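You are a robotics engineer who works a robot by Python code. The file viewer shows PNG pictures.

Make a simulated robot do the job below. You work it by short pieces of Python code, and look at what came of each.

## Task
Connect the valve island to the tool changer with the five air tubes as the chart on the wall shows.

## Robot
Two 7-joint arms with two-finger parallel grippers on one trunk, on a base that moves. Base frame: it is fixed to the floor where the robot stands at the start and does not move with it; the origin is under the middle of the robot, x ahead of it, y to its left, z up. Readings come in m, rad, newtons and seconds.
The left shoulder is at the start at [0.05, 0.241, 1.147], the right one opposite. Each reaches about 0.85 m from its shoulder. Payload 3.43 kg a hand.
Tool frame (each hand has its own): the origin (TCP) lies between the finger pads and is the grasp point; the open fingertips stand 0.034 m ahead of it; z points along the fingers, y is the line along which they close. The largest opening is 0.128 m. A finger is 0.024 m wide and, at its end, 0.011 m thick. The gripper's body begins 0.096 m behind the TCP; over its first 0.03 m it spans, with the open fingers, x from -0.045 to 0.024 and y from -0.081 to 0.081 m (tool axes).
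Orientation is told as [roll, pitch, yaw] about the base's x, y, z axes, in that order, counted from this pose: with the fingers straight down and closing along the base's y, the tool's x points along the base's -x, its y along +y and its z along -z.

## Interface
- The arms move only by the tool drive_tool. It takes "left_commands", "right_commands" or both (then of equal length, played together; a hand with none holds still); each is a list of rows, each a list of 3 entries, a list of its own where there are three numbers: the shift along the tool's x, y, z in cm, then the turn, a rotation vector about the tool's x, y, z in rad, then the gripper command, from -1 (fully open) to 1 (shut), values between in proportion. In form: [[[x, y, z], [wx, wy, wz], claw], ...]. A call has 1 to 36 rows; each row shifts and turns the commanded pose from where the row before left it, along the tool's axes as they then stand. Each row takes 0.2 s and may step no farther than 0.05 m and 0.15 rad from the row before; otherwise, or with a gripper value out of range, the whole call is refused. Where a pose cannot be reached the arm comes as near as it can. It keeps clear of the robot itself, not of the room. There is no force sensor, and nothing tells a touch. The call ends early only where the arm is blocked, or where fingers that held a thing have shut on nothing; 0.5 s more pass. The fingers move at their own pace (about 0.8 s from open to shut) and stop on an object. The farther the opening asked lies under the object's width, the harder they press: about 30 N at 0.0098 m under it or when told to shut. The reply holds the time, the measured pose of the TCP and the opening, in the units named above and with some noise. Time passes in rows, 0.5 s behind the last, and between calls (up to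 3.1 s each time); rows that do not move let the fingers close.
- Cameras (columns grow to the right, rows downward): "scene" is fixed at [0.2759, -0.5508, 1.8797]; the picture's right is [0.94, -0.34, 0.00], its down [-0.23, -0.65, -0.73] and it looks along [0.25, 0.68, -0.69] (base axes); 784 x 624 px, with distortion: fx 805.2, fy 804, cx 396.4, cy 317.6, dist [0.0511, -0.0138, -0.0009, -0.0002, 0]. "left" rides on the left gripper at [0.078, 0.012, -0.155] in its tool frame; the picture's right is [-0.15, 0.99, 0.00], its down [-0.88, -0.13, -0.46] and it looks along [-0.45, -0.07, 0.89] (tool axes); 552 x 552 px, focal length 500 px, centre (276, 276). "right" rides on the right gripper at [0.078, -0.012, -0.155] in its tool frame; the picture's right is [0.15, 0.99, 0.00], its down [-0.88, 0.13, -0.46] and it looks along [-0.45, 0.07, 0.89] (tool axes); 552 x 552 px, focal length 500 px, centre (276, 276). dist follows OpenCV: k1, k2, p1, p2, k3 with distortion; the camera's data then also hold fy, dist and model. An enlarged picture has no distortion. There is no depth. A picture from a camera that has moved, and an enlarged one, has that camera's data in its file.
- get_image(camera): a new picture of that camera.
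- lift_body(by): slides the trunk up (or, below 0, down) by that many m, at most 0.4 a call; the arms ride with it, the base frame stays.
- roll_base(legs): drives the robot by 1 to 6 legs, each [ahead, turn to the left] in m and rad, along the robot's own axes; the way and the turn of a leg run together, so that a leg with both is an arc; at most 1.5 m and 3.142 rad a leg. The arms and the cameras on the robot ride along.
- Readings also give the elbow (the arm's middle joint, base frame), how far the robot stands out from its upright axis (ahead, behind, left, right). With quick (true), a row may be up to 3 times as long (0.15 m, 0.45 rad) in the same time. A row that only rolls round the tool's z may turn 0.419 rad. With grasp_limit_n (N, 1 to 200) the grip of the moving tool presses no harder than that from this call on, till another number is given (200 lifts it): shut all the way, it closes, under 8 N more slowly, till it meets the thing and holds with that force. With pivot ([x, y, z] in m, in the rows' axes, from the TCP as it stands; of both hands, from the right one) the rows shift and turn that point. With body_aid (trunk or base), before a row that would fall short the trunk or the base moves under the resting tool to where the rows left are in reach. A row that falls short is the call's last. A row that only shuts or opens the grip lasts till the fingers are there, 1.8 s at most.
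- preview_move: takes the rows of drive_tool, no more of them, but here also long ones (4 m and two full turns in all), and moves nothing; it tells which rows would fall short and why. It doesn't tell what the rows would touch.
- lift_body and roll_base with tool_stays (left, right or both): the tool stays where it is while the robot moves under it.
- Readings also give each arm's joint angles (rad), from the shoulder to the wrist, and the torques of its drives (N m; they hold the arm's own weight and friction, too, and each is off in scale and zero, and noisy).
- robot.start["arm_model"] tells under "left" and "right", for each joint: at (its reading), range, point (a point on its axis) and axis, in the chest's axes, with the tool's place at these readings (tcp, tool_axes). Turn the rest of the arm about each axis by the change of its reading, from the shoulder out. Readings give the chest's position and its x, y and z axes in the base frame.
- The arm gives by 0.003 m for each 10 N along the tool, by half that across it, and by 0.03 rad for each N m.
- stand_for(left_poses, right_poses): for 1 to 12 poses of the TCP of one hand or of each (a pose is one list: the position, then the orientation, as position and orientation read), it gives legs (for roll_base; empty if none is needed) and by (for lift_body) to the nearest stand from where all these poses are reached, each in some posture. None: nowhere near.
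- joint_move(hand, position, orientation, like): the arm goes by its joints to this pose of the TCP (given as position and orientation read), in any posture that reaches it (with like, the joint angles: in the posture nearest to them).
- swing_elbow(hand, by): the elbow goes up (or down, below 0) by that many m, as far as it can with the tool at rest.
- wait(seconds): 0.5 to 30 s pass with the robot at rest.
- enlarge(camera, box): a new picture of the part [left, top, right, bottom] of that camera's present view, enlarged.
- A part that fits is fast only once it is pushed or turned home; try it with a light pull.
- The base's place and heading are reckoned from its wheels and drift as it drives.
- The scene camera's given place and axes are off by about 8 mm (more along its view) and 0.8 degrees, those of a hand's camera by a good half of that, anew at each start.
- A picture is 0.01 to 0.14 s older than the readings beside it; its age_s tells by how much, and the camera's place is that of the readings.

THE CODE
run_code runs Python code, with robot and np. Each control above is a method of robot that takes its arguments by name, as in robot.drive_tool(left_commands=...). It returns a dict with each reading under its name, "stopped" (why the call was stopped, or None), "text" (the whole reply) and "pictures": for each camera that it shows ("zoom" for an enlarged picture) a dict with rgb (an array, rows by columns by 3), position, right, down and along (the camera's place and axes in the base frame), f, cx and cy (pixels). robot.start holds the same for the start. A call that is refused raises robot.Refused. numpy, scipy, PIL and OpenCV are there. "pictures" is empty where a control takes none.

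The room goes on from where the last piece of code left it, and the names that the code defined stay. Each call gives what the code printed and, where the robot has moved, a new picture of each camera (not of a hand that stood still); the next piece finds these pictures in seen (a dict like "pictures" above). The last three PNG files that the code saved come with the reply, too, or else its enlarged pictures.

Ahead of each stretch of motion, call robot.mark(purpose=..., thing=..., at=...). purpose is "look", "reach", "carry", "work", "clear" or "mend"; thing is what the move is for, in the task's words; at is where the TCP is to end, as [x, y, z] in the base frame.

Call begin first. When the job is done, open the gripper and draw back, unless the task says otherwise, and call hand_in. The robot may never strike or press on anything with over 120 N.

Request:
begin()

```text
The code runs in /workdir/runs/start0.
t: 0.0
left_position: [0.3003, 0.4368, 1.1381]
left_orientation: [0.0, -0.001, 0.001]
left_width: 0.1279
left_joint angles: [0.323, 2.019, 0.122, 1.888, 2.143, -1.843, 0.353]
left_joint torques: [3.83, 9.64, 5.33, -2.84, -0.02, 0.02, -0.01]
left_elbow: [0.0239, 0.5195, 1.2804]
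right_position: [0.3725, 0.0159, 1.2272]
right_orientation: [0.0, 0.001, 0.001]
right_width: 0.1281
right_joint angles: [2.171, 0.063, -1.302, 1.236, 2.089, -2.011, 1.375]
right_joint torques: [11.75, 2.47, 5.09, -3.32, -0.11, 0.11, -0.01]
right_elbow: [0.3041, -0.2398, 1.3242]
trunk travel left (down, up): [-0.318, 0.083]
robot x, y, heading: [-0.0002, -0.0011, -0.002]
stands out: [0.417, 0.28, 0.589, 0.308]
chest position: [-0.0003, -0.0006, 1.1462]
chest axes: [[1.0, 0.0, 0.0], [0.0, 1.0, 0.0], [0.0, 0.0, 1.0]]
at 0 s; pictures: scene, right, left
```

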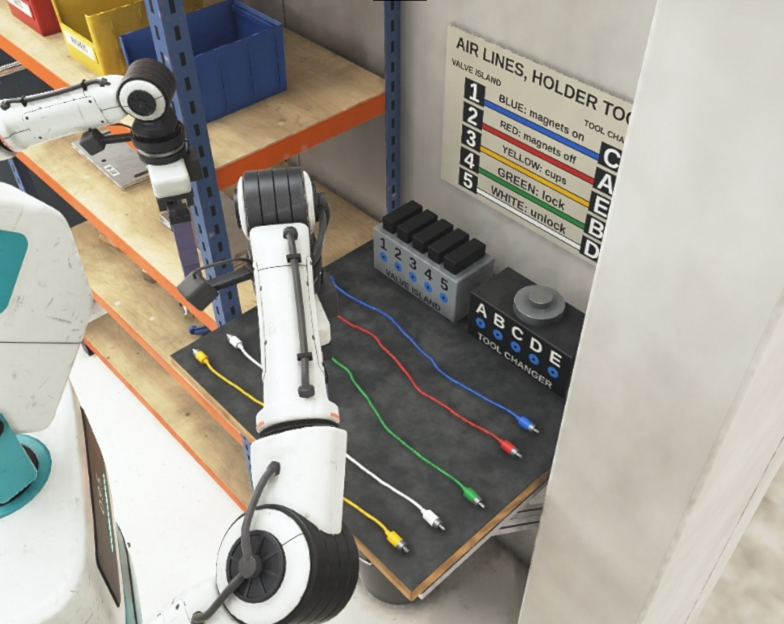

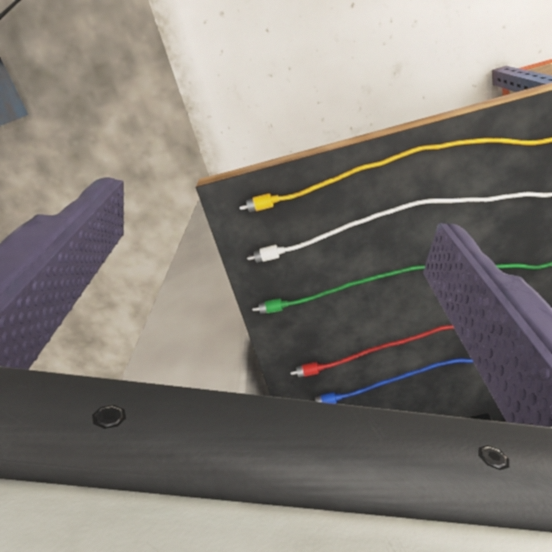

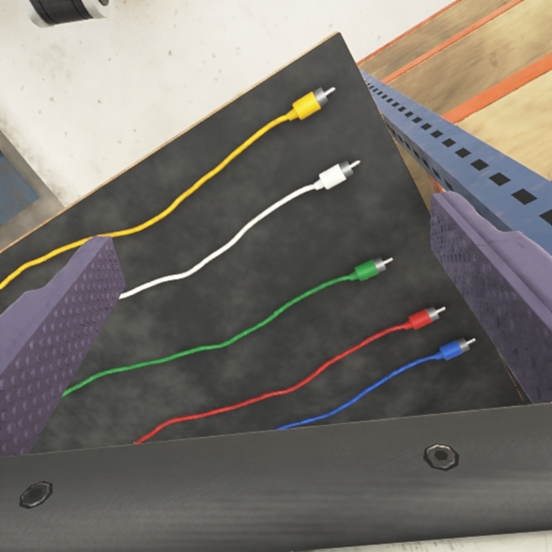

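```python
import json
print(robot.start.keys())
for k,v in robot.start.items():
    if k not in ('pictures',): print(k, v)
for c,p in robot.start['pictures'].items():
    print(c,{k:(v if k!='rgb' else v.shape) for k,v in p.items()})
r=robot.enlarge(camera='scene',box=[430,10,660,280])
r=robot.enlarge(camera='scene',box=[360,190,600,410])
print(r['text'])
```

```text
dict_keys(['stopped', 'text', 't', 'left_position', 'left_orientation', 'left_width', 'left_joint angles', 'left_joint torques', 'left_elbow', 'right_position', 'right_orientation', 'right_width', 'right_joint angles', 'right_joint torques', 'right_elbow', 'trunk travel left (down, up)', 'robot x, y, heading', 'stands out', 'chest position', 'chest axes', 'pictures', 'arm_model'])
stopped None
text t: 0.0
left_position: [0.3003, 0.4368, 1.1381]
left_orientation: [0.0, -0.001, 0.001]
left_width: 0.1279
left_joint angles: [0.323, 2.019, 0.122, 1.888, 2.143, -1.843, 0.353]
left_joint torques: [3.83, 9.64, 5.33, -2.84, -0.02, 0.02, -0.01]
left_elbow: [0.0239, 0.5195, 1.2804]
right_position: [0.3725, 0.0159, 1.2272]
right_orientation: [0.0, 0.001, 0.001]
right_width: 0.1281
right_joint angles: [2.171, 0.063, -1.302, 1.236, 2.089, -2.011, 1.375]
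right_joint torques: [11.75, 2.47, 5.09, -3.32, -0.11, 0.11, -0.01]
right_elbow: [0.3041, -0.2398, 1.3242]
trunk travel left (down, up): [-0.318, 0.083]
robot x, y, heading: [-0.0002, -0.0011, -0.002]
stands out: [0.417, 0.28, 0.589, 0.308]
chest position: [-0.0003, -0.0006, 1.1462]
chest axes: [[1.0, 0.0, 0.0], [0.0, 1.0, 0.0], [0.0, 0.0, 1.0]]
t 0.0
left_position [0.3003, 0.4368, 1.1381]
left_orientation [0.0, -0.001, 0.001]
left_width 0.1279
left_joint angles [0.323, 2.019, 0.122, 1.888, 2.143, -1.843, 0.353]
left_joint torques [3.83, 9.64, 5.33, -2.84, -0.02, 0.02, -0.01]
left_elbow [0.0239, 0.5195, 1.2804]
right_position [0.3725, 0.0159, 1.2272]
right_orientation [0.0, 0.001, 0.001]
right_width 0.1281
right_joint angles [2.171, 0.063, -1.302, 1.236, 2.089, -2.011, 1.375]
right_joint torques [11.75, 2.47, 5.09, -3.32, -0.11, 0.11, -0.01]
right_elbow [0.3041, -0.2398, 1.3242]
trunk travel left (down, up) [-0.318, 0.083]
robot x, y, heading [-0.0002, -0.0011, -0.002]
stands out [0.417, 0.28, 0.589, 0.308]
chest position [-0.0003, -0.0006, 1.1462]
chest axes [[1.0, 0.0, 0.0], [0.0, 1.0, 0.0], [0.0, 0.0, 1.0]]
arm_model {'left': {'at': [0.32289, 2.01935, 0.12287, 1.8888, 2.14361, -1.84394, 0.35256], 'range': [[-1.15192, 2.96706], [-0.40143, 2.56563], [-2.56563, 2.56563], [0.03491, 2.51327], [-2.86234, 2.86234], [-2.00713, 2.00713], [-3.00197, 3.00197]], 'point': [[0.05, 0.1767, 0.0], [0.05, 0.2411, 0.0], [0.0372, 0.3249, 0.0383], [0.0255, 0.5194, 0.1359], [0.1153, 0.5043, 0.1722], [0.2997, 0.4365, 0.2273], [0.2997, 0.4365, 0.1723]], 'axis': [[0.0, -1.0, 0.0], [0.9483, 0.0, 0.3172], [0.1376, -0.9011, -0.4113], [0.3999, 0.4304, -0.8092], [-0.9038, 0.3322, -0.2699], [-0.3451, -0.9386, 0.0001], [-0.0002, 0.0002, 1.0]], 'slides': [False, False, False, False, False, False, False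], 'tcp': [0.2997, 0.4365, -0.0087], 'tool_axes': [[-1.0, -0.0003, -0.0002], [-0.0003, 1.0, -0.0002], [0.0002, -0.0002, -1.0]]}, 'right': {'at': [2.17171, 0.06301, -1.30132, 1.23569, 2.08968, -2.0101, 1.37514], 'range': [[-1.15192, 2.96706], [-0.40143, 2.56563], [-2.56563, 2.56563], [0.03491, 2.51327], [-2.86234, 2.86234], [-2.00713, 2.00713], [-3.00197, 3.00197]], 'point': [[0.05, -0.1768, 0.0], [0.05, -0.2412, 0.0], [0.1266, -0.247, 0.0525], [0.3032, -0.2415, 0.18], [0.3363, -0.1638, 0.2298], [0.3722, 0.0173, 0.3166], [0.3722, 0.0173, 0.2616]], 'axis': [[0.0, -1.0, 0.0], [0.5653, 0.0, -0.8249], [0.8232, -0.063, 0.5642], [-0.5588, -0.2657, 0.7856], [0.176, 0.8877, 0.4254], [0.9809, -0.1947, 0.0005], [0.0006, 0.0001, -1.0]], 'slides': [False, False, False, False, False, False, False], 'tcp': [0.3723, 0.0174, 0.0806], 'tool_axes': [[-1.0, 0.0002, -0.0006], [0.0002, 1.0, 0.0001], [0.0006, 0.0001, -1.0]]}}
scene {'position': array([ 0.2759, -0.5508,  1.8797]), 'right': array([ 0.9404, -0.34  ,  0.    ]), 'down': array([-0.234 , -0.6472, -0.7255]), 'along': array([ 0.2467,  0.6823, -0.6882]), 'f': 805.2, 'cx': 396.4, 'cy': 317.6, 'fy': 804.0, 'dist': array([ 0.0511, -0.0138, -0.0009, -0.0002,  0.    ]), 'model': 'radial', 'age_s': 0.051, 'rgb': (624, 784, 3)}
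right {'position': array([0.2938, 0.0075, 1.383 ]), 'right': array([-1.465e-01,  9.893e-01, -5.000e-04]), 'down': array([0.8806, 0.1306, 0.4555]), 'along': array([ 0.4507,  0.0663, -0.8902]), 'f': 500.0, 'cx': 276.0, 'cy': 276.0, 'age_s': 0.03, 'rgb': (552, 552, 3)}
left {'position': array([0.2234, 0.4481, 1.2935]), 'right': array([1.457e-01, 9.894e-01, 9.000e-04]), 'down': array([ 0.8808, -0.1301,  0.4553]), 'along': array([ 0.4506, -0.0655, -0.8903]), 'f': 500.0, 'cx': 276.0, 'cy': 276.0, 'age_s': 0.045, 'rgb': (552, 552, 3)}
2.86 times; it has an f, cx and cy of its own
at 0 s; pictures: 002_zoom.png, 003_zoom.png
```

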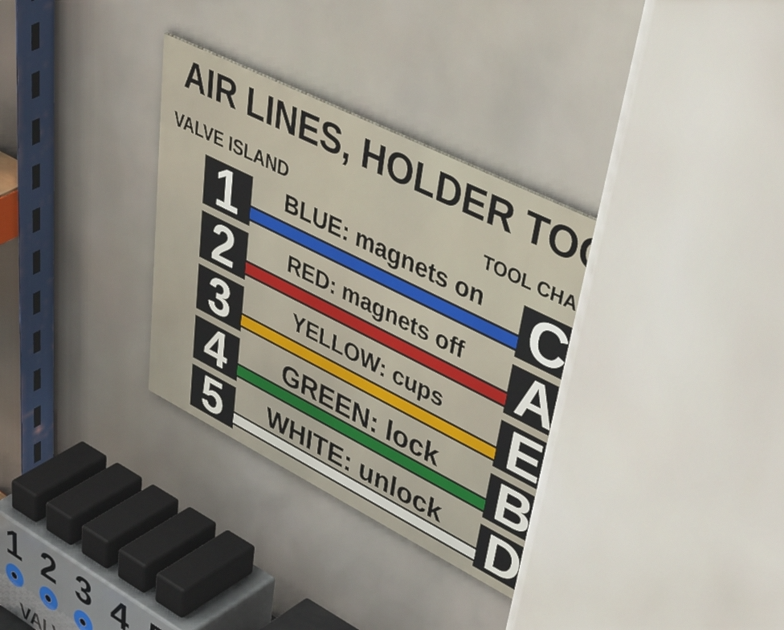

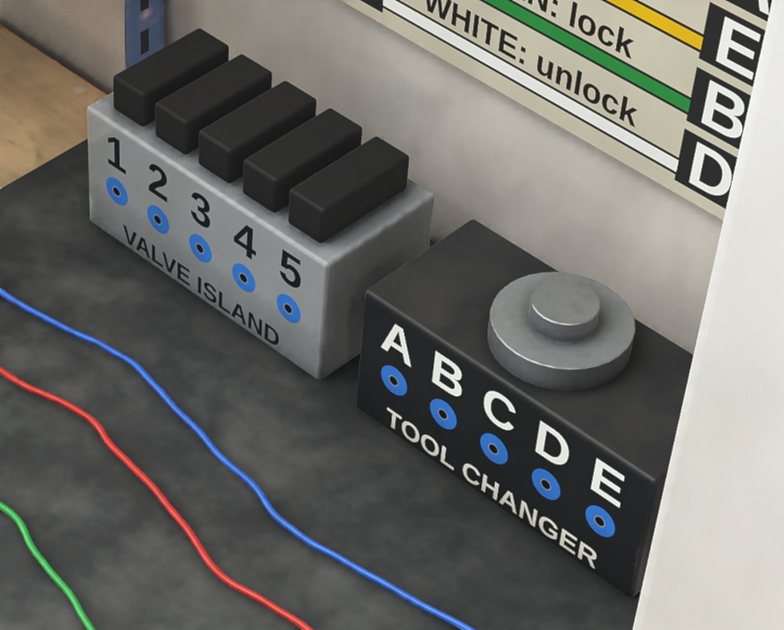

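```python
import cv2
from PIL import Image
from scipy.spatial.transform import Rotation as Rot
np.set_printoptions(precision=4,suppress=True,linewidth=150)
def zoom(cam,box,name=None):
    p=robot.enlarge(camera=cam,box=[int(b) for b in box])['pictures']['zoom']
    if name: Image.fromarray(p['rgb']).save(name+'.png')
    return p
def ray(p,u,v):
    if 'dist' in p and p.get('dist') is not None:
        K=np.array([[p['f'],0,p['cx']],[0,p.get('fy',p['f']),p['cy']],[0,0,1.]])
        x,y=cv2.undistortPoints(np.array([[[u,v]]],float),K,np.array(p['dist']))[0,0]
    else:
        x=(u-p['cx'])/p['f']; y=(v-p['cy'])/p.get('fy',p['f'])
    d=x*np.array(p['right'])+y*np.array(p['down'])+np.array(p['along'])
    return np.array(p['position']),d/np.linalg.norm(d)
def tri(rays):
    A=np.zeros((3,3));b=np.zeros(3)
    for o,d in rays:
        M=np.eye(3)-np.outer(d,d);A+=M;b+=M@o
    X=np.linalg.solve(A,b)
    return X,[np.linalg.norm(np.cross(X-o,d)) for o,d in rays]
def onz(r,z):
    o,d=r; return o+d*(z-o[2])/d[2]
zv=zoom('scene',[365,215,475,325],'zv')
zt=zoom('scene',[460,290,575,400],'zt')
zl=zoom('left',[280,70,390,200],'zl')
print({k:v for k,v in zv.items() if k!='rgb'},zv['rgb'].shape)
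```

```text
{'position': array([ 0.2759, -0.5508,  1.8797]), 'right': array([ 0.9404, -0.34  ,  0.    ]), 'down': array([-0.234 , -0.6472, -0.7255]), 'along': array([ 0.2467,  0.6823, -0.6882]), 'f': 4607.8, 'cx': 256.8, 'cy': 587.3, 'age_s': 0.051} (630, 784, 3)
at 0 s; pictures: zv.png, zt.png, zl.png
```

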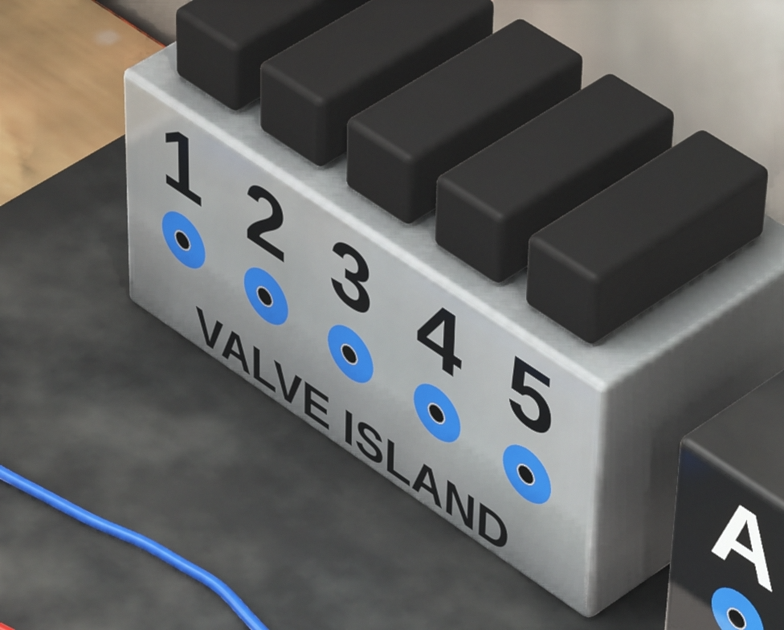

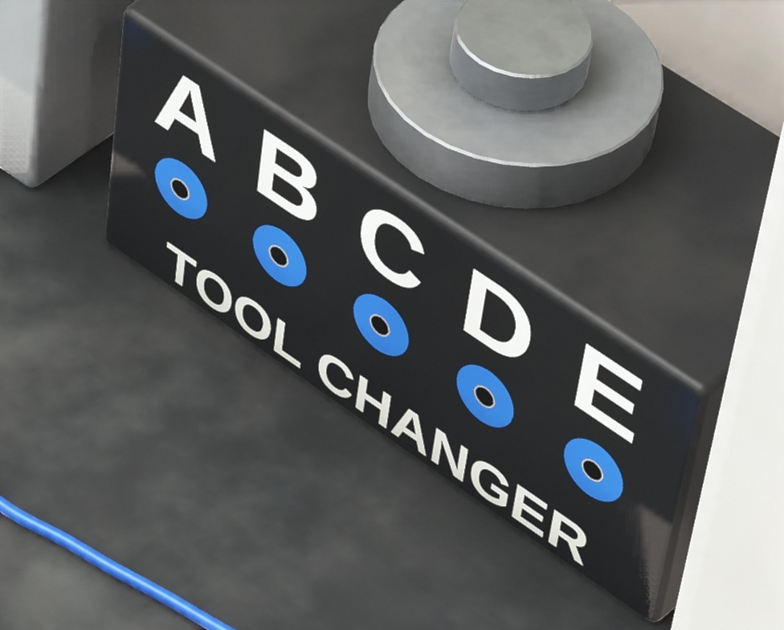

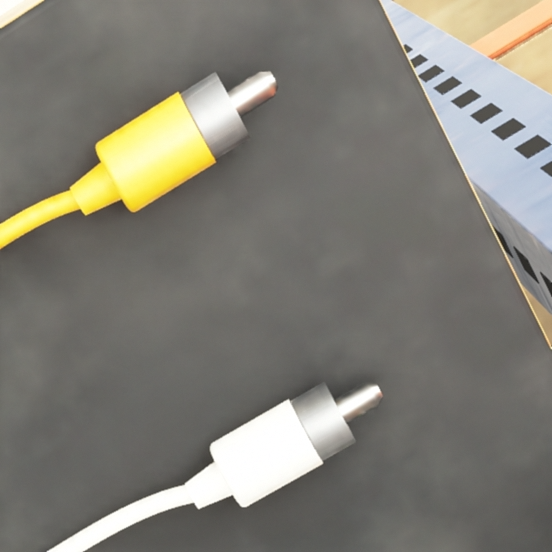

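```python
S0=robot.start['pictures']
z1=zoom('scene',[370,400,560,610],'z1')
z2=zoom('scene',[160,310,270,400],'z2')
z3=zoom('right',[180,170,420,410],'z3')
```

```text
at 0 s; pictures: z1.png, z2.png, z3.png
```

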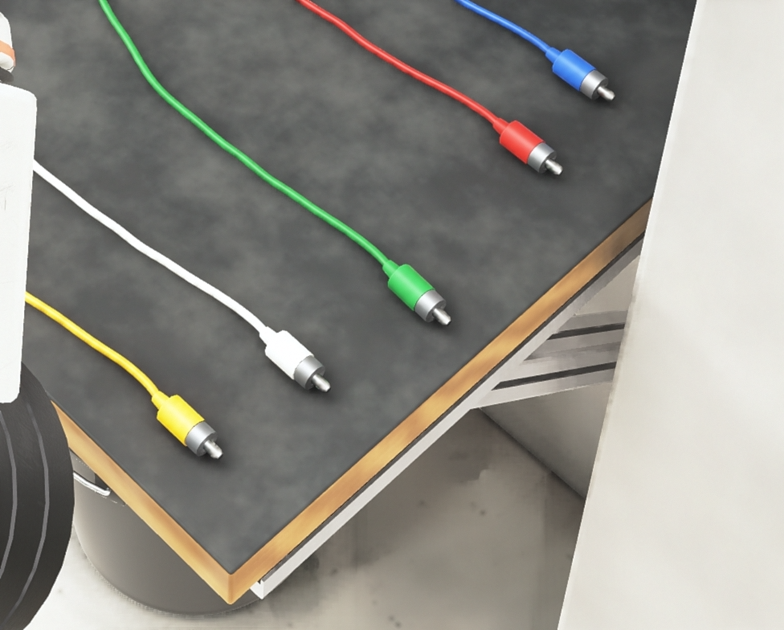

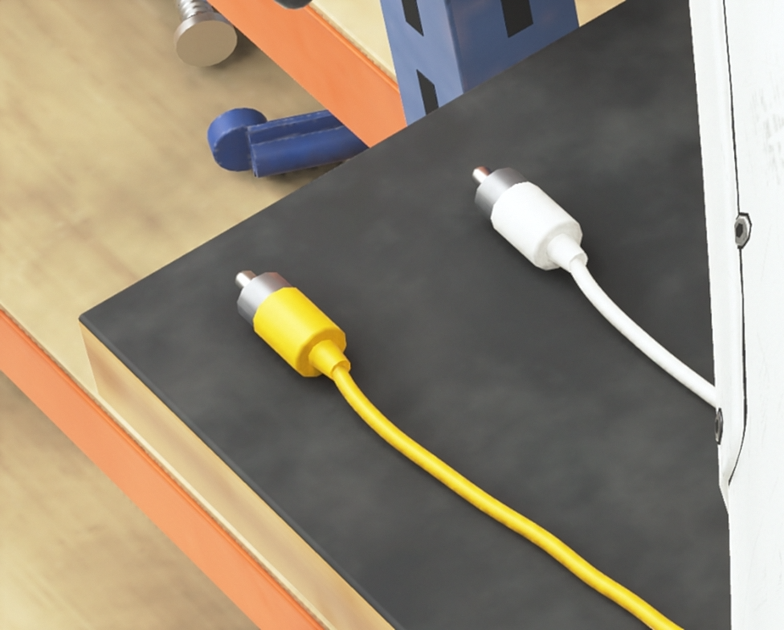

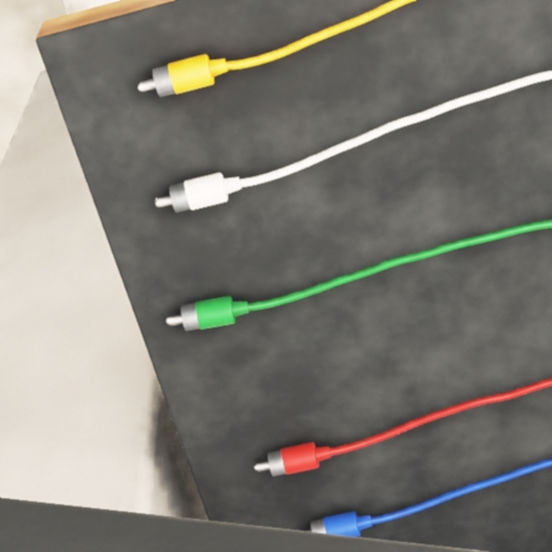

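```python
for n,a,b in [('Ytip',(219,455),(139,87)),('Wtip',(327,388),(156,203)),('Gtip',(449,321),(167,322)),('Rtip',(560,171),(255,467)),('corner',(230,574),(38,39))]:
    print(n,tri([ray(z1,*a),ray(z3,*b)]))
for n,a,b in [('Ytip',(241,274),(275,81)),('Wtip',(478,170),(381,391))]:
    print(n,tri([ray(z2,*a),ray(zl,*b)]))
print(tri([ray(z2,80,318),ray(S0['left'],339,33)]))
```

```text
Ytip (array([ 0.4848, -0.0027,  0.8698]), [np.float64(0.006919427711269475), np.float64(0.006919427711269526)])
Wtip (array([0.5453, 0.0132, 0.867 ]), [np.float64(0.007643162519301425), np.float64(0.007643162519301235)])
Gtip (array([0.616 , 0.0283, 0.8631]), [np.float64(0.008360773214869), np.float64(0.008360773214869135)])
Rtip (array([0.7085, 0.092 , 0.8579]), [np.float64(0.00938127380308504), np.float64(0.00938127380308503)])
corner (array([ 0.4717, -0.0532,  0.858 ]), [np.float64(0.006255898267270402), np.float64(0.006255898267270592)])
Ytip (array([0.2776, 0.4871, 0.8778]), [np.float64(5.471134961946638e-05), np.float64(5.471134961960032e-05)])
Wtip (array([0.3391, 0.5026, 0.8781]), [np.float64(0.001007968000615514), np.float64(0.0010079680006153738)])
(array([0.2382, 0.4948, 0.8687]), [np.float64(0.0007974854084623833), np.float64(0.0007974854084625143)])
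at 0 s; pictures: none, as the robot has not moved
```

```python
ZB=0.868
sc=S0['scene']
c1=onz(ray(z1,230,574),ZB);c2=onz(ray(z2,80,318),ZB);print(c1,c2,np.linalg.norm(c1-c2),np.degrees(np.arctan2(*(c2-c1)[[0,1]])))
e=onz(ray(z1,652,198),ZB);print(e,np.degrees(np.arctan2(*(e-c1)[[1,0]])))
v1=onz(ray(zv,131,298),ZB);v2=onz(ray(zv,590,617),ZB);print('valve',v1,v2,np.linalg.norm(v1-v2),np.degrees(np.arctan2(*(v1-v2)[[0,1]])))
t1=onz(ray(zt,107,240),ZB);t2=onz(ray(zt,655,622),ZB);print('tc',t1,t2,np.linalg.norm(t1-t2),np.degrees(np.arctan2(*(t1-t2)[[0,1]])))
def onplane(r,p0,n):
    o,d=r; return o+d*np.dot(p0-o,n)/np.dot(d,n)
nv=np.cross(v1-v2,[0,0,1]);nt=np.cross(t1-t2,[0,0,1])
pv=[(183,240),(265,296),(349,354),(437,413),(526,474)]
pt=[(180,189),(279,256),(380,325),(484,396),(593,470)]
PV=np.array([onplane(ray(zv,*q),v1,nv) for q in pv]);PT=np.array([onplane(ray(zt,*q),t1,nt) for q in pt])
print(PV,np.linalg.norm(np.diff(PV,axis=0),axis=1));print(PT,np.linalg.norm(np.diff(PT,axis=0),axis=1))
print('top',onplane(ray(zv,604,388),v1,nv),onplane(ray(zt,703,388),t1,nt))
for n,a,b in [('Y',(219,455),(160,400)),('W',(327,388),(272,338)),('G',(449,321),(395,272)),('R',(560,171),(507,128)),('B',(613,98),(559,57))]:
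    print(n,onz(ray(z1,*a),ZB+.008),onz(ray(z1,*b),ZB+.008))
for n,a in [('Y',(335,89)),('W',(359,162)),('G',(392,260)),('R',(445,309)),('B',(475,341))]:
    print(n,onz(ray(S0['left'],*a),ZB+.008))
# plug dims
P=lambda u,v:onz(ray(zl,u,v),ZB+.008)
print('tip->collar',np.linalg.norm(P(275,81)-P(232,103)),'collar',np.linalg.norm(P(216,73)-P(180,93)),'sleeve',np.linalg.norm(P(180,93)-P(96,145)),'dia',np.linalg.norm(P(180,93)-P(216,162)),'pin',np.linalg.norm(P(245,80)-P(257,105)))
print('post',onz(ray(z2,462,92),ZB),onz(ray(z2,405,125),ZB),onz(ray(z2,578,28),ZB))
```

```text
[ 0.4759 -0.056   0.868 ] [0.2374 0.4955 0.868 ] 0.6008153729126429 -23.390302077233482
[0.7491 0.0623 0.868 ] 23.41299281302256
valve [0.647  0.6019 0.868 ] [0.7332 0.4035 0.868 ] 0.2163608231670037 -23.48671325313205
tc [0.7456 0.3737 0.868 ] [0.8314 0.1757 0.868 ] 0.21584198055298945 -23.404205648877085
[[0.6577 0.5773 0.9094]
 [0.6735 0.5409 0.9093]
 [0.6892 0.5047 0.9089]
 [0.7053 0.4678 0.9092]
 [0.721  0.4315 0.909 ]] [0.0396 0.0395 0.0402 0.0396]
[[0.7563 0.3491 0.909 ]
 [0.7722 0.3123 0.9092]
 [0.7879 0.276  0.9091]
 [0.8037 0.2397 0.909 ]
 [0.8196 0.2029 0.9091]] [0.04   0.0396 0.0395 0.0401]
top [0.7329 0.4041 0.9636] [0.831  0.1764 0.965 ]
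Y [ 0.4903 -0.0033  0.876 ] [0.4743 0.033  0.876 ]
W [0.5503 0.0123 0.876 ] [0.5359 0.0465 0.876 ]
G [0.6195 0.0263 0.876 ] [0.6062 0.0609 0.876 ]
R [0.7093 0.0883 0.876 ] [0.6957 0.1222 0.876 ]
B [0.7562 0.1211 0.876 ] [0.7419 0.1555 0.876 ]
Y [0.2779 0.4874 0.876 ]
W [0.3385 0.502  0.876 ]
G [0.4339 0.5257 0.876 ]
R [0.4943 0.5745 0.876 ]
B [0.5365 0.6046 0.876 ]
tip->collar 0.008707630497507671 collar 0.007425738613121422 sleeve 0.018020075795250536 dia 0.01424707135681302 pin 0.005025998160878017
post [0.3425 0.5436 0.868 ] [0.3263 0.5364 0.868 ] [0.3758 0.5573 0.868 ]
at 0 s; pictures: none, as the robot has not moved
```

```python
TH=np.radians(23.4); O=np.array([0.3567,0.2198,0])
RB=Rot.from_euler('z',TH).as_matrix()
def toB(p): return (np.array(p)-O)@RB
def frB(p): return RB@np.array(p)+O
print('robot',toB([0,0,0]),'cam',toB(sc['position']))
print(toB(PV),toB(PT))
def az(p,u,v):
    o,d=ray(p,u,v); o=toB(o); d=d@RB; return o[:2],d[:2]/np.linalg.norm(d[:2])
for q in [(657,0),(520,624),(784,200),(630,624),(784,530),(735,624)]:
    print(q,az(sc,*q),toB(onz(ray(sc,*q),0)))
for q in [(197,200),(125,380),(245,340),(245,390),(150,0),(205,180),(495,75),(500,92)]:
    print('r',q,az(S0['right'],*q),toB(onz(ray(S0['right'],*q),0)))
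a=zoom('scene',[0,0,420,340],'a');b=zoom('scene',[0,280,430,624],'b');c=zoom('scene',[360,280,784,624],'c')
```

```text
robot [-0.4147 -0.0601  0.    ] cam [-0.3802 -0.6751  1.8797]
[[0.4182 0.2085 0.9094]
 [0.4183 0.1689 0.9093]
 [0.4183 0.1294 0.9089]
 [0.4184 0.0891 0.9092]
 [0.4184 0.0496 0.909 ]] [[ 0.4181 -0.0401  0.909 ]
 [ 0.4181 -0.0801  0.9092]
 [ 0.4181 -0.1197  0.9091]
 [ 0.4181 -0.1592  0.909 ]
 [ 0.4181 -0.1994  0.9091]]
(657, 0) (array([-0.3802, -0.6751]), array([0.8755, 0.4832])) [3.8583 1.6639 0.    ]
(520, 624) (array([-0.3802, -0.6751]), array([0.8782, 0.4783])) [ 0.4589 -0.2181  0.    ]
(784, 200) (array([-0.3802, -0.6751]), array([0.9576, 0.2881])) [2.5574 0.2088 0.    ]
(630, 624) (array([-0.3802, -0.6751]), array([0.9657, 0.2597])) [ 0.6522 -0.3975  0.    ]
(784, 530) (array([-0.3802, -0.6751]), array([0.9951, 0.0991])) [ 1.1624 -0.5216  0.    ]
(735, 624) (array([-0.3802, -0.6751]), array([0.9961, 0.0886])) [ 0.8361 -0.5669  0.    ]
r (197, 200) (array([-0.142 , -0.1699]), array([ 0.7512, -0.6601])) [ 0.2449 -0.5099  0.    ]
r (125, 380) (array([-0.142 , -0.1699]), array([ 0.7633, -0.646 ])) [ 0.7984 -0.9658  0.    ]
r (245, 340) (array([-0.142 , -0.1699]), array([ 0.9321, -0.3621])) [ 0.7458 -0.5148  0.    ]
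r (245, 390) (array([-0.142 , -0.1699]), array([ 0.9373, -0.3484])) [ 0.9485 -0.5752  0.    ]
r (150, 0) (array([-0.142 , -0.1699]), array([-0.3916, -0.9201])) [-0.2631 -0.4542  0.    ]
r (205, 180) (array([-0.142 , -0.1699]), array([ 0.7481, -0.6635])) [ 0.1949 -0.4686  0.    ]
r (495, 75) (array([-0.142 , -0.1699]), array([0.4627, 0.8865])) [0.1252 0.3421 0.    ]
r (500, 92) (array([-0.142 , -0.1699]), array([0.514 , 0.8578])) [0.1707 0.352  0.    ]
at 0 s; pictures: a.png, b.png, c.png
```

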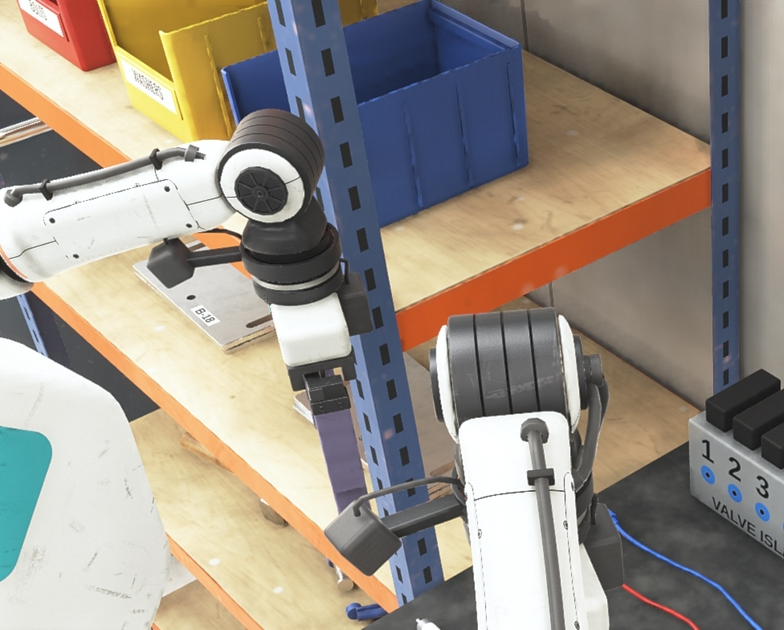

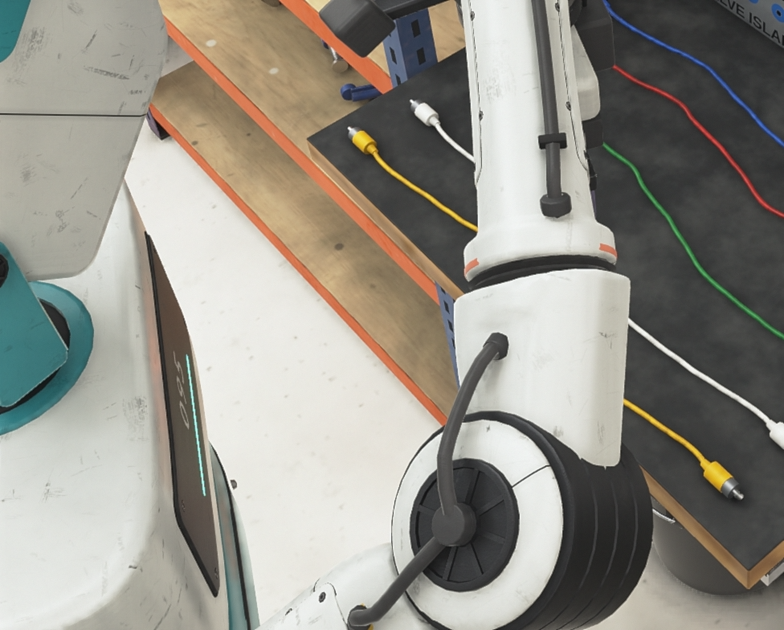

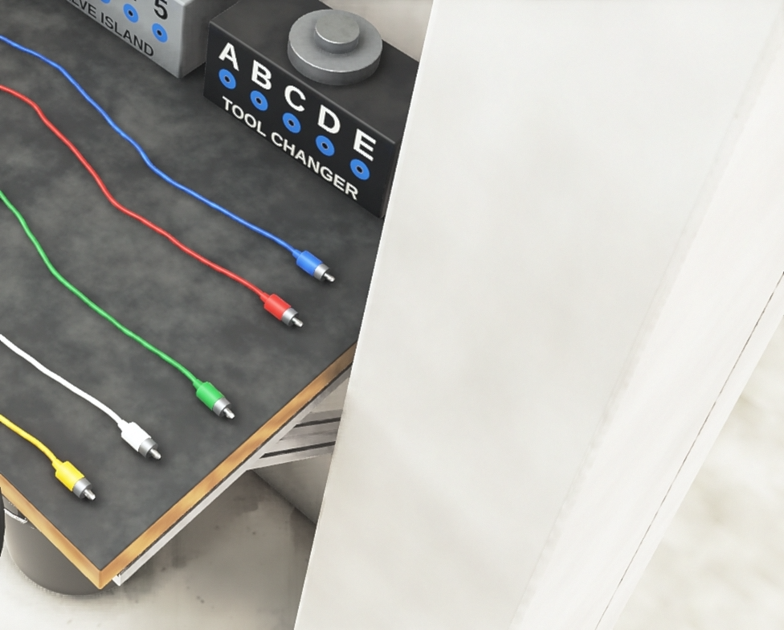

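```python
a=zoom('right',[100,130,370,400],'a');b=zoom('left',[330,20,552,300],'b')
r=robot.preview_move(left_commands=[[[-10,-10,15],[0,0,0],0]])
print({k:v for k,v in r.items() if k!='pictures'})
print([m for m in dir(robot) if not m.startswith('_')])
```

```text
{'stopped': None, 'text': 'every row is in reach', 'every row is in reach': ''}
['Refused', 'start']
at 0 s; pictures: scene, a.png, b.png
```

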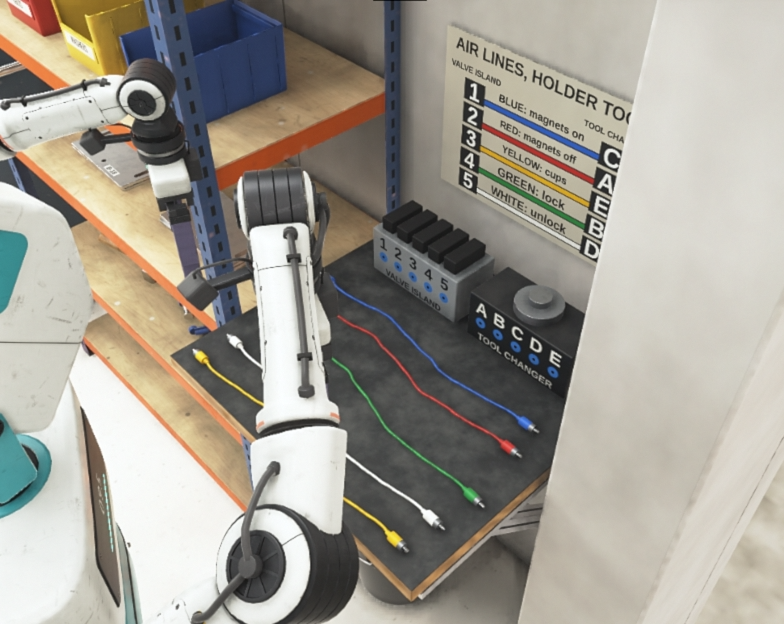

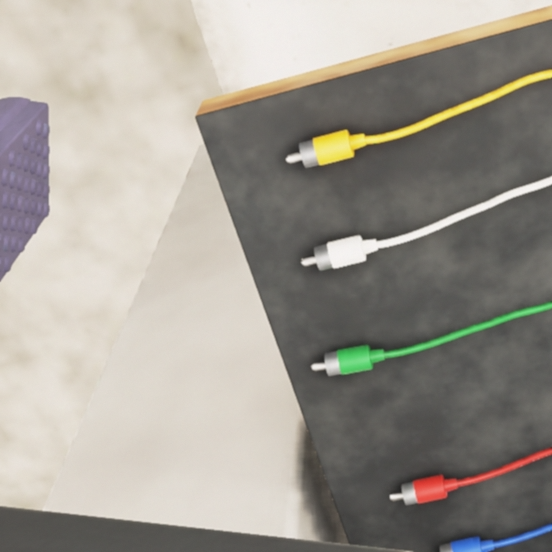

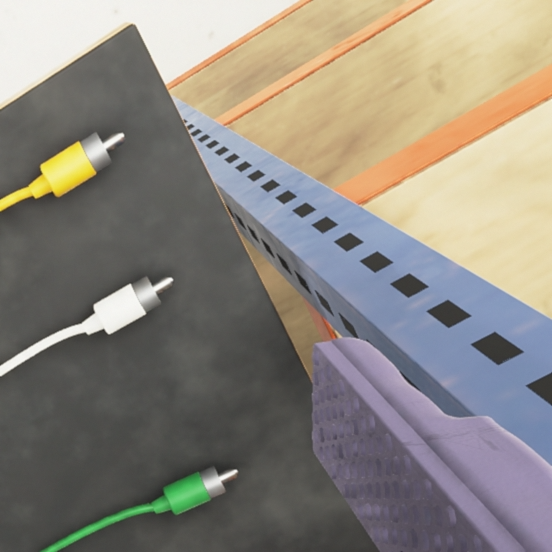

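```python
def x2(A,B):
    t=np.linalg.solve(np.c_[A[1],-B[1]],B[0]-A[0]);return A[0]+t[0]*A[1]
print('post near corner',x2(az(b,400,350),az(z2,455,40)),x2(az(b,300,258),az(z2,455,40)))
print('post front-left',x2(az(b,500,292),az(z2,392,40)))
print('post back',x2(az(b,300,350),az(z2,576,10)))
print('pillar edge',x2(az(a,303,480),az(sc,590,305)))
print('pillar right',x2(az(a,125,330),az(sc,700,430)),x2(az(a,125,330),az(sc,760,578)))
AM=robot.start['arm_model']
def fk(h,q,full=False):
    m=AM[h];R=np.eye(3);t=np.zeros(3);pts=[];axs=[]
    for i in range(7):
        ax=np.array(m['axis'][i]);ax=ax/np.linalg.norm(ax);p=np.array(m['point'][i])
        pts.append(R@p+t);axs.append(R@ax)
        Ri=cv2.Rodrigues(ax*(q[i]-m['at'][i]))[0]
        t=R@(p-Ri@p)+t;R=R@Ri
    T=Rot.from_matrix(np.array(m['tool_axes']).T).as_matrix()
    out=(R@np.array(m['tcp'])+t,R@T)
    return out+(np.array(pts),np.array(axs)) if full else out
for h in ('left','right'):
    p,R,pts,axs=fk(h,np.zeros(7),True);print(h,p,R,pts,axs,sep='\n')
# side beam
for q in [(385,95),(385,113),(216,170),(218,188)]:
    print(toB(onplane(ray(sc,*q),frB([0,0.33,0]),RB[:,1])))
for q in [(447,22),(440,177)]:
    print('chart',toB(onplane(ray(sc,*q),frB([0.53,0.33,0]),RB[:,0])))
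print('coil',toB(onplane(ray(zv,595,277),frB([0.425,0.33,0]),RB[:,0])),toB(onz(ray(zv,592,343),0.964)),toB(onz(ray(zv,764,238),0.964)))
```

```text
post near corner [0.1247 0.3189] [0.1253 0.3202]
post front-left [0.1246 0.3544]
post back [0.1505 0.2995]
pillar edge [ 0.2679 -0.3206]
pillar right [ 0.2414 -0.4968] [ 0.3688 -0.6054]
left
[ 0.05    0.241  -0.8461]
[[-1.     -0.0001  0.    ]
 [-0.0001  1.     -0.0001]
 [-0.     -0.0001 -1.    ]]
[[ 0.05    0.1767  0.    ]
 [ 0.05    0.2411  0.    ]
 [ 0.05    0.2411 -0.093 ]
 [ 0.07    0.2411 -0.31  ]
 [ 0.05    0.2411 -0.406 ]
 [ 0.05    0.241  -0.6101]
 [ 0.05    0.241  -0.6651]]
[[ 0.     -1.      0.    ]
 [ 1.      0.     -0.0001]
 [ 0.0001 -0.      1.    ]
 [-0.     -1.     -0.    ]
 [ 0.0001  0.      1.    ]
 [ 0.0001 -1.      0.0001]
 [-0.      0.0001  1.    ]]
right
[ 0.0498 -0.2411 -0.846 ]
[[-1.     -0.     -0.0001]
 [-0.      1.     -0.0001]
 [ 0.0001 -0.0001 -1.    ]]
[[ 0.05   -0.1768  0.    ]
 [ 0.05   -0.2412  0.    ]
 [ 0.05   -0.2411 -0.093 ]
 [ 0.0699 -0.2412 -0.31  ]
 [ 0.0499 -0.2412 -0.406 ]
 [ 0.0499 -0.2412 -0.61  ]
 [ 0.0499 -0.2411 -0.665 ]]
[[ 0.     -1.      0.    ]
 [-1.      0.      0.0001]
 [-0.0001 -0.     -1.    ]
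 [-0.     -1.      0.0001]
 [-0.0002 -0.     -1.    ]
 [-0.0001 -1.      0.    ]
 [-0.0001 -0.0001 -1.    ]]
[0.5375 0.33   1.1537]
[0.537  0.33   1.1173]
[0.1678 0.33   1.1568]
[0.1654 0.33   1.1234]
chart [0.53   0.1756 1.3405]
chart [0.53   0.1756 1.054 ]
coil [0.425  0.032  0.9961] [0.4307 0.0365 0.964 ] [0.5067 0.0345 0.964 ]
at 0 s; pictures: none, as the robot has not moved
```

```python
R0=np.diag([-1.,1,-1])
def Rtool(yawB,tilt):
    # yawB: direction of the plug (tool -x) in bench frame ; tilt: fingers lean toward that direction ; returns in bench frame
    return Rot.from_euler('z',yawB).as_matrix()@Rot.from_euler('y',-tilt).as_matrix()@R0
LIM={h:np.array(AM[h]['range']) for h in AM}
def jac(h,q):
    p,R,pts,axs=fk(h,q,True)
    return p,R,np.vstack([np.cross(axs,p-pts).T,axs.T]),pts
def ik(h,q,pd,Rd,n=60,clip=True):
    q=np.array(q,float)
    for i in range(n):
        p,R,J,pts=jac(h,q)
        e=np.r_[pd-p,cv2.Rodrigues(Rd@R.T)[0].ravel()]
        if np.linalg.norm(e)<1e-5: break
        dq=J.T@np.linalg.solve(J@J.T+1e-4*np.eye(6),e)
        m=np.abs(dq).max()
        if m>0.3:dq*=0.3/m
        q+=dq
        if clip:q=np.clip(q,LIM[h][:,0],LIM[h][:,1])
    return q,np.linalg.norm(e)
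BOX={'post':([.125,.319,0],[.17,.36,2.2]),'beam':([.125,.319,1.11],[.56,1.2,1.165]),'pillar':([.245,-.6,0],[.6,-.32,2.5]),'wall':([.53,-1,0],[.6,1,2.5]),'blk':([.418,-.23,.86],[.52,.24,1.0]),'bench':([0,-.3,.8],[.55,.3,.868]),'bin':([.14,.45,1.16],[.5,1.2,1.33])}
def boxd(P,b):
    return np.linalg.norm(np.maximum(0,np.maximum(np.array(b[0])-P,P-np.array(b[1]))),axis=-1)
def clearance(h,q,st):
    # st: u,v,heading(rel. bench),chest z
    Rs=Rot.from_euler('z',st[2]).as_matrix();o=np.array([st[0],st[1],st[3]])
    p,R,pts,axs=fk(h,q,True);pts=pts@Rs.T+o;p=Rs@p+o;R=Rs@R
    s=np.linspace(0,1,9)[:,None]
    P=np.vstack([pts[1]+s*(pts[3]-pts[1]),pts[3]+s*(pts[5]-pts[3]),pts[6]])
    rad=np.r_[[.06]*8,.075,.075,.06,.055,[.05]*5,.06,.05]
    d={k:(boxd(P,b)-rad).min() for k,b in BOX.items()}
    k=min(d,key=d.get)
    return d[k],k,pts[3]
def tochest(p,R,st):
    Rs=Rot.from_euler('z',st[2]).as_matrix();return Rs.T@(np.array(p)-[st[0],st[1],st[3]]),Rs.T@R
def swivel(h,q):
    p,R,pts,axs=fk(h,q,True);a=pts[5]-pts[1];a/=np.linalg.norm(a);e=pts[3]-pts[1];e-=a*(e@a)
    up=np.array([0,0,1.])-a*a[2];up/=np.linalg.norm(up);out=np.cross(up,a)*(1 if h=='left' else -1)
    return np.degrees(np.arctan2(e@up,e@out))
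def selfmotion(h,q,pd,Rd):
    res=[q]
    for sg in (1,-1):
        qq=q.copy();last=None
        for i in range(60):
            J=jac(h,qq)[2];n=np.linalg.svd(J)[2][-1]
            if last is None: n=n*np.sign(n[2]+1e-9)*sg
            elif n@last<0:n=-n
            last=n;qq,e=ik(h,qq+0.15*n,pd,Rd,8,False)
            if e>1e-3 or (qq<LIM[h][:,0]).any() or (qq>LIM[h][:,1]).any():break
            res=res+[qq] if sg>0 else [qq]+res
    return res
TILT=np.radians(25)
PL={'Y':toB([.2779,.4874,.876]),'W':toB([.3385,.502,.876]),'G':toB([.4339,.5257,.876]),'R':toB([.4943,.5745,.876]),'B':toB([.5365,.6046,.876])}
PR={'Y':toB([.4903,-.0033,.876]),'W':toB([.5503,.0123,.876]),'G':toB([.6195,.0263,.876]),'R':toB([.7093,.0883,.876]),'B':toB([.7562,.1211,.876])}
print(PL,PR)
q0={h:np.array(robot.start[h+'_joint angles']) for h in AM}
def poses(h,tilt=TILT):
    out={}
    for c in 'BY':
        sg=1 if h=='left' else -1;R=Rtool(sg*np.pi/2,tilt);g=(PL if sg>0 else PR)[c]-[0,sg*.027,0]
        out[c]=(g-R[:,2]*.028,R)
    for i in (0,4):
        R=Rtool(0,tilt);g=toB((PV if h=='left' else PT)[i])-[.018,0,0];out['p%d'%i]=(g-R[:,2]*.028,R)
    return out
for st in [(-.25,-.06,0,1.146),(-.25,-.06,0,1.22)]:
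  print(st)
  for h in AM:
    for k,(p,R) in poses(h).items():
        pd,Rd=tochest(p,R,st);q,e=ik(h,q0[h],pd,Rd,200)
        sm=selfmotion(h,q,pd,Rd)
        print(h,k,round(e,4),q.round(2),'sw',round(swivel(h,q)),' '.join('%d:%d'%(swivel(h,x),clearance(h,x,st)[0]*100) for x in sm[::max(1,len(sm)//10)]))
print(swivel('left',q0['left']),swivel('right',q0['right']))
```

```text
{'Y': array([0.034 , 0.2769, 0.876 ]), 'W': array([0.0954, 0.2662, 0.876 ]), 'G': array([0.1923, 0.2501, 0.876 ]), 'R': array([0.2672, 0.2709, 0.876 ]), 'B': array([0.3178, 0.2817, 0.876 ])} {'Y': array([ 0.034 , -0.2578,  0.876 ]), 'W': array([ 0.0953, -0.2673,  0.876 ]), 'G': array([ 0.1643, -0.282 ,  0.876 ]), 'R': array([ 0.2714, -0.2607,  0.876 ]), 'B': array([ 0.3274, -0.2492,  0.876 ])}
(-0.25, -0.06, 0, 1.146)
left B 0.1901 [-1.15  2.57  0.88  1.27  1.7  -1.44  2.3 ] sw 32 32:-3
left Y 0.0486 [-0.73  2.57  0.5   2.47  1.65 -1.18  3.  ] sw 47 46:6
left p0 0.0 [-1.07  2.57  0.74  1.42  1.8  -0.8   0.73] sw 38 38:-2 33:-3
left p4 0.2762 [-1.15  2.57  1.08  1.41  1.55 -1.02  1.09] sw 24 23:-2
right B 0.0 [ 1.69  0.08 -1.96  0.94  1.6  -1.66  2.39] sw 23 58:6 52:6 46:6 40:5 34:5 28:5 22:4 16:4 10:4 4:4 -1:4 -6:4 -12:4 -18:4 -23:4
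right Y 0.0 [ 2.53 -0.16 -2.48  2.25  2.28 -0.82  3.  ] sw 75 89:14 84:14 80:14 75:14
right p0 0.0 [ 1.65 -0.   -1.7   1.    1.33 -1.27  1.07] sw 9 62:9 51:9 39:8 27:7 14:6 2:6 -9:6 -22:7 -34:8 -46:9 -58:9 -71:8 -83:7
right p4 0.0 [ 1.62  0.46 -1.64  1.36  1.27 -1.27  0.96] sw 4 52:2 36:1 19:0 3:0 -12:0 -28:0 -45:1 -62:3 -79:3 -95:2
(-0.25, -0.06, 0, 1.22)
left B 0.2946 [-1.15  2.57  0.75  1.27  1.73 -1.25  2.36] sw 38 38:-4
left Y 0.1655 [-1.15  2.4   0.71  2.4   1.31 -1.41  3.  ] sw 31 30:3
left p0 0.071 [-1.15  2.57  0.67  1.39  1.72 -0.65  0.81] sw 42 41:-3
left p4 0.351 [-1.15  2.57  0.93  1.43  1.48 -0.84  1.21] sw 30 30:-2
right B 0.0 [ 1.56  0.05 -2.    0.87  1.54 -1.56  2.4 ] sw 22 52:6 40:6 28:5 16:4 4:4 -7:5 -19:5 -30:6 -42:6 -53:6 -64:6 -75:6 -87:6 -98:6
right Y 0.1137 [ 2.4  -0.4  -2.57  2.2   2.3  -0.54  3.  ] sw 82 82:15
right p0 0.0 [ 1.53 -0.02 -1.77  0.97  1.25 -1.16  1.1 ] sw 9 57:9 45:9 33:7 21:7 8:6 -3:6 -16:7 -28:8 -41:9 -53:9 -66:9 -79:9
right p4 0.0 [ 1.51  0.45 -1.71  1.33  1.19 -1.14  1.  ] sw 6 55:2 39:1 22:0 5:0 -10:0 -27:0 -44:1 -61:3 -79:5 -97:6
5.296387189009198 8.194981151363038
at 0 s; pictures: none, as the robot has not moved
```

```python
qn={'right':np.array([1.62,0.46,-1.64,1.36,1.27,-1.27,0.96]),'left':np.array([1.62,0.46,1.64,1.36,-1.27,-1.27,-0.96])}
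print(fk('left',qn['left'],True)[2],fk('right',qn['right'],True)[2])
qn['left']=np.array([1.62,0.46,-1.64,1.36,1.27,-1.27,0.96]);print(fk('left',qn['left'],True)[2])
def survey(st,tilt=TILT):
  print(st,np.degrees(tilt))
  for h in AM:
    for k,(p,R) in poses(h,tilt).items():
        pd,Rd=tochest(p,R,st);q,e=ik(h,qn[h],pd,Rd,200)
        sm=selfmotion(h,q,pd,Rd)
        print(h,k,round(e,3),q.round(2),'sw',round(swivel(h,q)),' '.join('%d:%d'%(swivel(h,x),clearance(h,x,st)[0]*100) for x in sm[::max(1,len(sm)//8)]+[sm[-1]]))
survey((-.28,-.06,0,1.146));survey((-.30,-.06,0,1.146),np.radians(30));survey((-.28,-.12,0.1,1.146))
```

```text
[[ 0.05    0.1767  0.    ]
 [ 0.05    0.2411  0.    ]
 [ 0.1332  0.2824  0.0041]
 [ 0.3187  0.3967  0.0119]
 [ 0.3147  0.4944  0.0055]
 [ 0.2654  0.6917 -0.0107]
 [ 0.2805  0.7082 -0.0609]] [[ 0.05   -0.1768  0.    ]
 [ 0.05   -0.2412  0.    ]
 [ 0.1333 -0.2825  0.0041]
 [ 0.3364 -0.361   0.0127]
 [ 0.4118 -0.2984  0.0102]
 [ 0.539  -0.139   0.0027]
 [ 0.5622 -0.1391 -0.0472]]
[[ 0.05    0.1767  0.    ]
 [ 0.05    0.2411  0.    ]
 [ 0.1332  0.2824  0.0041]
 [ 0.3364  0.3609  0.0126]
 [ 0.4118  0.2983  0.0101]
 [ 0.5389  0.1389  0.0025]
 [ 0.5622  0.139  -0.0473]]
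(-0.28, -0.06, 0, 1.146) 25.0
left B 0.0 [ 1.56  0.44 -1.67  1.03  1.25 -1.73  2.15] sw 5 49:2 38:0 26:0 15:0 4:0 -5:0 -16:0 -27:0 -32:0
left Y 0.0 [ 1.54  0.98 -1.66  2.36  1.39 -1.93  2.94] sw 2 38:8 33:8 28:8 23:8 19:8 15:8 12:8 8:8 5:8 1:8 -1:8 -1:8
left p0 0.0 [ 1.6   0.66 -1.62  1.24  1.35 -1.19  0.63] sw 2 47:0 27:-2 7:-3 -12:-2 -33:-1 -55:0 -78:4 -101:4 -124:5 -135:5
left p4 0.0 [ 1.61  0.31 -1.63  1.14  1.29 -1.25  0.89] sw 3 59:7 43:4 26:2 9:0 -7:0 -25:1 -42:4 -60:7 -77:5 -95:5 -107:6
right B 0.0 [ 1.54 -0.   -1.65  0.66  1.27 -1.77  2.21] sw 4 58:6 40:6 21:6 3:6 -14:6 -31:6 -49:6 -66:6 -83:6 -100:6 -106:6
right Y 0.293 [ 1.45  0.45 -1.56  2.17  1.52 -2.01  3.  ] sw -4 -4:11 -4:11
right p0 0.0 [ 1.6  -0.09 -1.62  0.77  1.29 -1.27  0.91] sw 4 63:9 46:9 28:9 9:9 -9:9 -27:9 -46:9 -65:9 -84:9 -84:9
right p4 0.0 [ 1.61  0.39 -1.63  1.18  1.3  -1.24  0.85] sw 3 52:3 36:2 20:1 3:1 -13:1 -30:1 -47:2 -65:4 -82:5 -99:5 -111:6
(-0.3, -0.06, 0, 1.146) 29.999999999999996
left B 0.0 [ 1.55  0.31 -1.7   0.85  1.19 -1.73  2.1 ] sw 7 52:5 29:2 6:2 -15:2 -37:4 -59:6 -81:6 -104:6 -127:6 -133:6
left Y 0.0 [ 1.52  0.88 -1.68  2.27  1.36 -2.    2.95] sw 2 47:8 41:8 36:7 31:7 26:8 22:8 17:8 13:8 9:8 5:8 2:8 2:8
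left p0 0.0 [ 1.59  0.66 -1.63  1.24  1.29 -1.1   0.66] sw 3 48:0 27:-1 7:-2 -12:-2 -33:0 -55:1 -79:4 -103:4 -126:5 -138:5
left p4 0.0 [ 1.6   0.31 -1.65  1.14  1.21 -1.18  0.92] sw 4 55:7 38:4 21:2 3:2 -13:2 -30:3 -48:6 -66:6 -84:5 -102:5 -108:5
right B 0.006 [ 1.52 -0.23 -1.71  0.25  1.21 -1.73  2.03] sw 7 6:6 6:6
right Y 0.253 [ 1.52  0.38 -1.66  2.05  1.53 -2.01  3.  ] sw 1 1:12 1:12
right p0 0.0 [ 1.58 -0.09 -1.64  0.77  1.21 -1.2   0.95] sw 4 58:10 41:10 22:10 4:10 -14:10 -33:10 -53:10 -72:10 -84:10
right p4 0.0 [ 1.6   0.39 -1.64  1.19  1.22 -1.17  0.89] sw 4 54:4 37:3 20:2 3:2 -13:2 -30:3 -47:3 -65:4 -83:4 -101:4 -113:5
(-0.28, -0.12, 0.1, 1.146) 25.0
left B 0.0 [ 1.56  0.34 -1.68  0.84  1.23 -1.65  1.97] sw 6 51:6 28:5 5:4 -16:4 -39:6 -61:6 -83:6 -106:6 -129:6 -141:6
left Y 0.0 [ 1.57  1.05 -1.69  2.28  1.3  -1.88  2.68] sw 3 37:12 32:12 27:11 23:11 19:11 15:11 12:11 9:11 6:11 3:11 0:11 -2:11 -2:11
left p0 0.0 [ 1.59  0.56 -1.59  1.04  1.42 -1.16  0.41] sw 1 47:3 27:1 6:0 -14:0 -36:2 -59:4 -83:5 -107:5 -130:5 -148:5
left p4 0.0 [ 1.6   0.28 -1.62  1.05  1.33 -1.21  0.72] sw 3 58:9 42:8 25:6 8:5 -8:5 -26:6 -44:8 -62:8 -80:7 -97:7 -109:7
right B 0.0 [ 1.54  0.01 -1.63  0.69  1.28 -1.81  2.32] sw 3 57:6 45:6 33:6 20:5 8:5 -3:5 -15:5 -26:5 -38:6 -38:6
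right Y 0.0 [ 2.47 -0.19 -2.46  2.1   2.38 -0.91  3.  ] sw 74 87:14 83:14 78:14 73:14 73:14
right p0 0.0 [ 1.6  -0.12 -1.63  0.7   1.28 -1.29  0.98] sw 4 58:9 46:9 34:9 22:9 10:8 -2:8 -15:8 -27:9 -40:9 -52:9 -65:9 -77:9 -77:9
right p4 0.0 [ 1.62  0.41 -1.64  1.25  1.27 -1.28  1.  ] sw 4 53:1 37:0 20:0 3:0 -12:0 -29:0 -46:1 -63:2 -80:4 -97:4 -109:5
at 0 s; pictures: none, as the robot has not moved
```

```python
fa=zoom('right',[0,165,220,385],'fa');fb=zoom('right',[350,215,552,430],'fb');fc=zoom('scene',[140,150,260,300],'fc')
for i in range(3):
    r=robot.get_image(camera='right');print(r['text'],r['pictures']['right']['position'],r['pictures']['right']['along'],r.keys())
```

```text
taken [0.2938 0.0075 1.383 ] [ 0.4507  0.0663 -0.8902] dict_keys(['stopped', 'text', 'taken', 'pictures'])
taken [0.2938 0.0075 1.383 ] [ 0.4507  0.0663 -0.8902] dict_keys(['stopped', 'text', 'taken', 'pictures'])
taken [0.2938 0.0075 1.383 ] [ 0.4507  0.0663 -0.8902] dict_keys(['stopped', 'text', 'taken', 'pictures'])
at 0 s; pictures: fa.png, fb.png, fc.png
```

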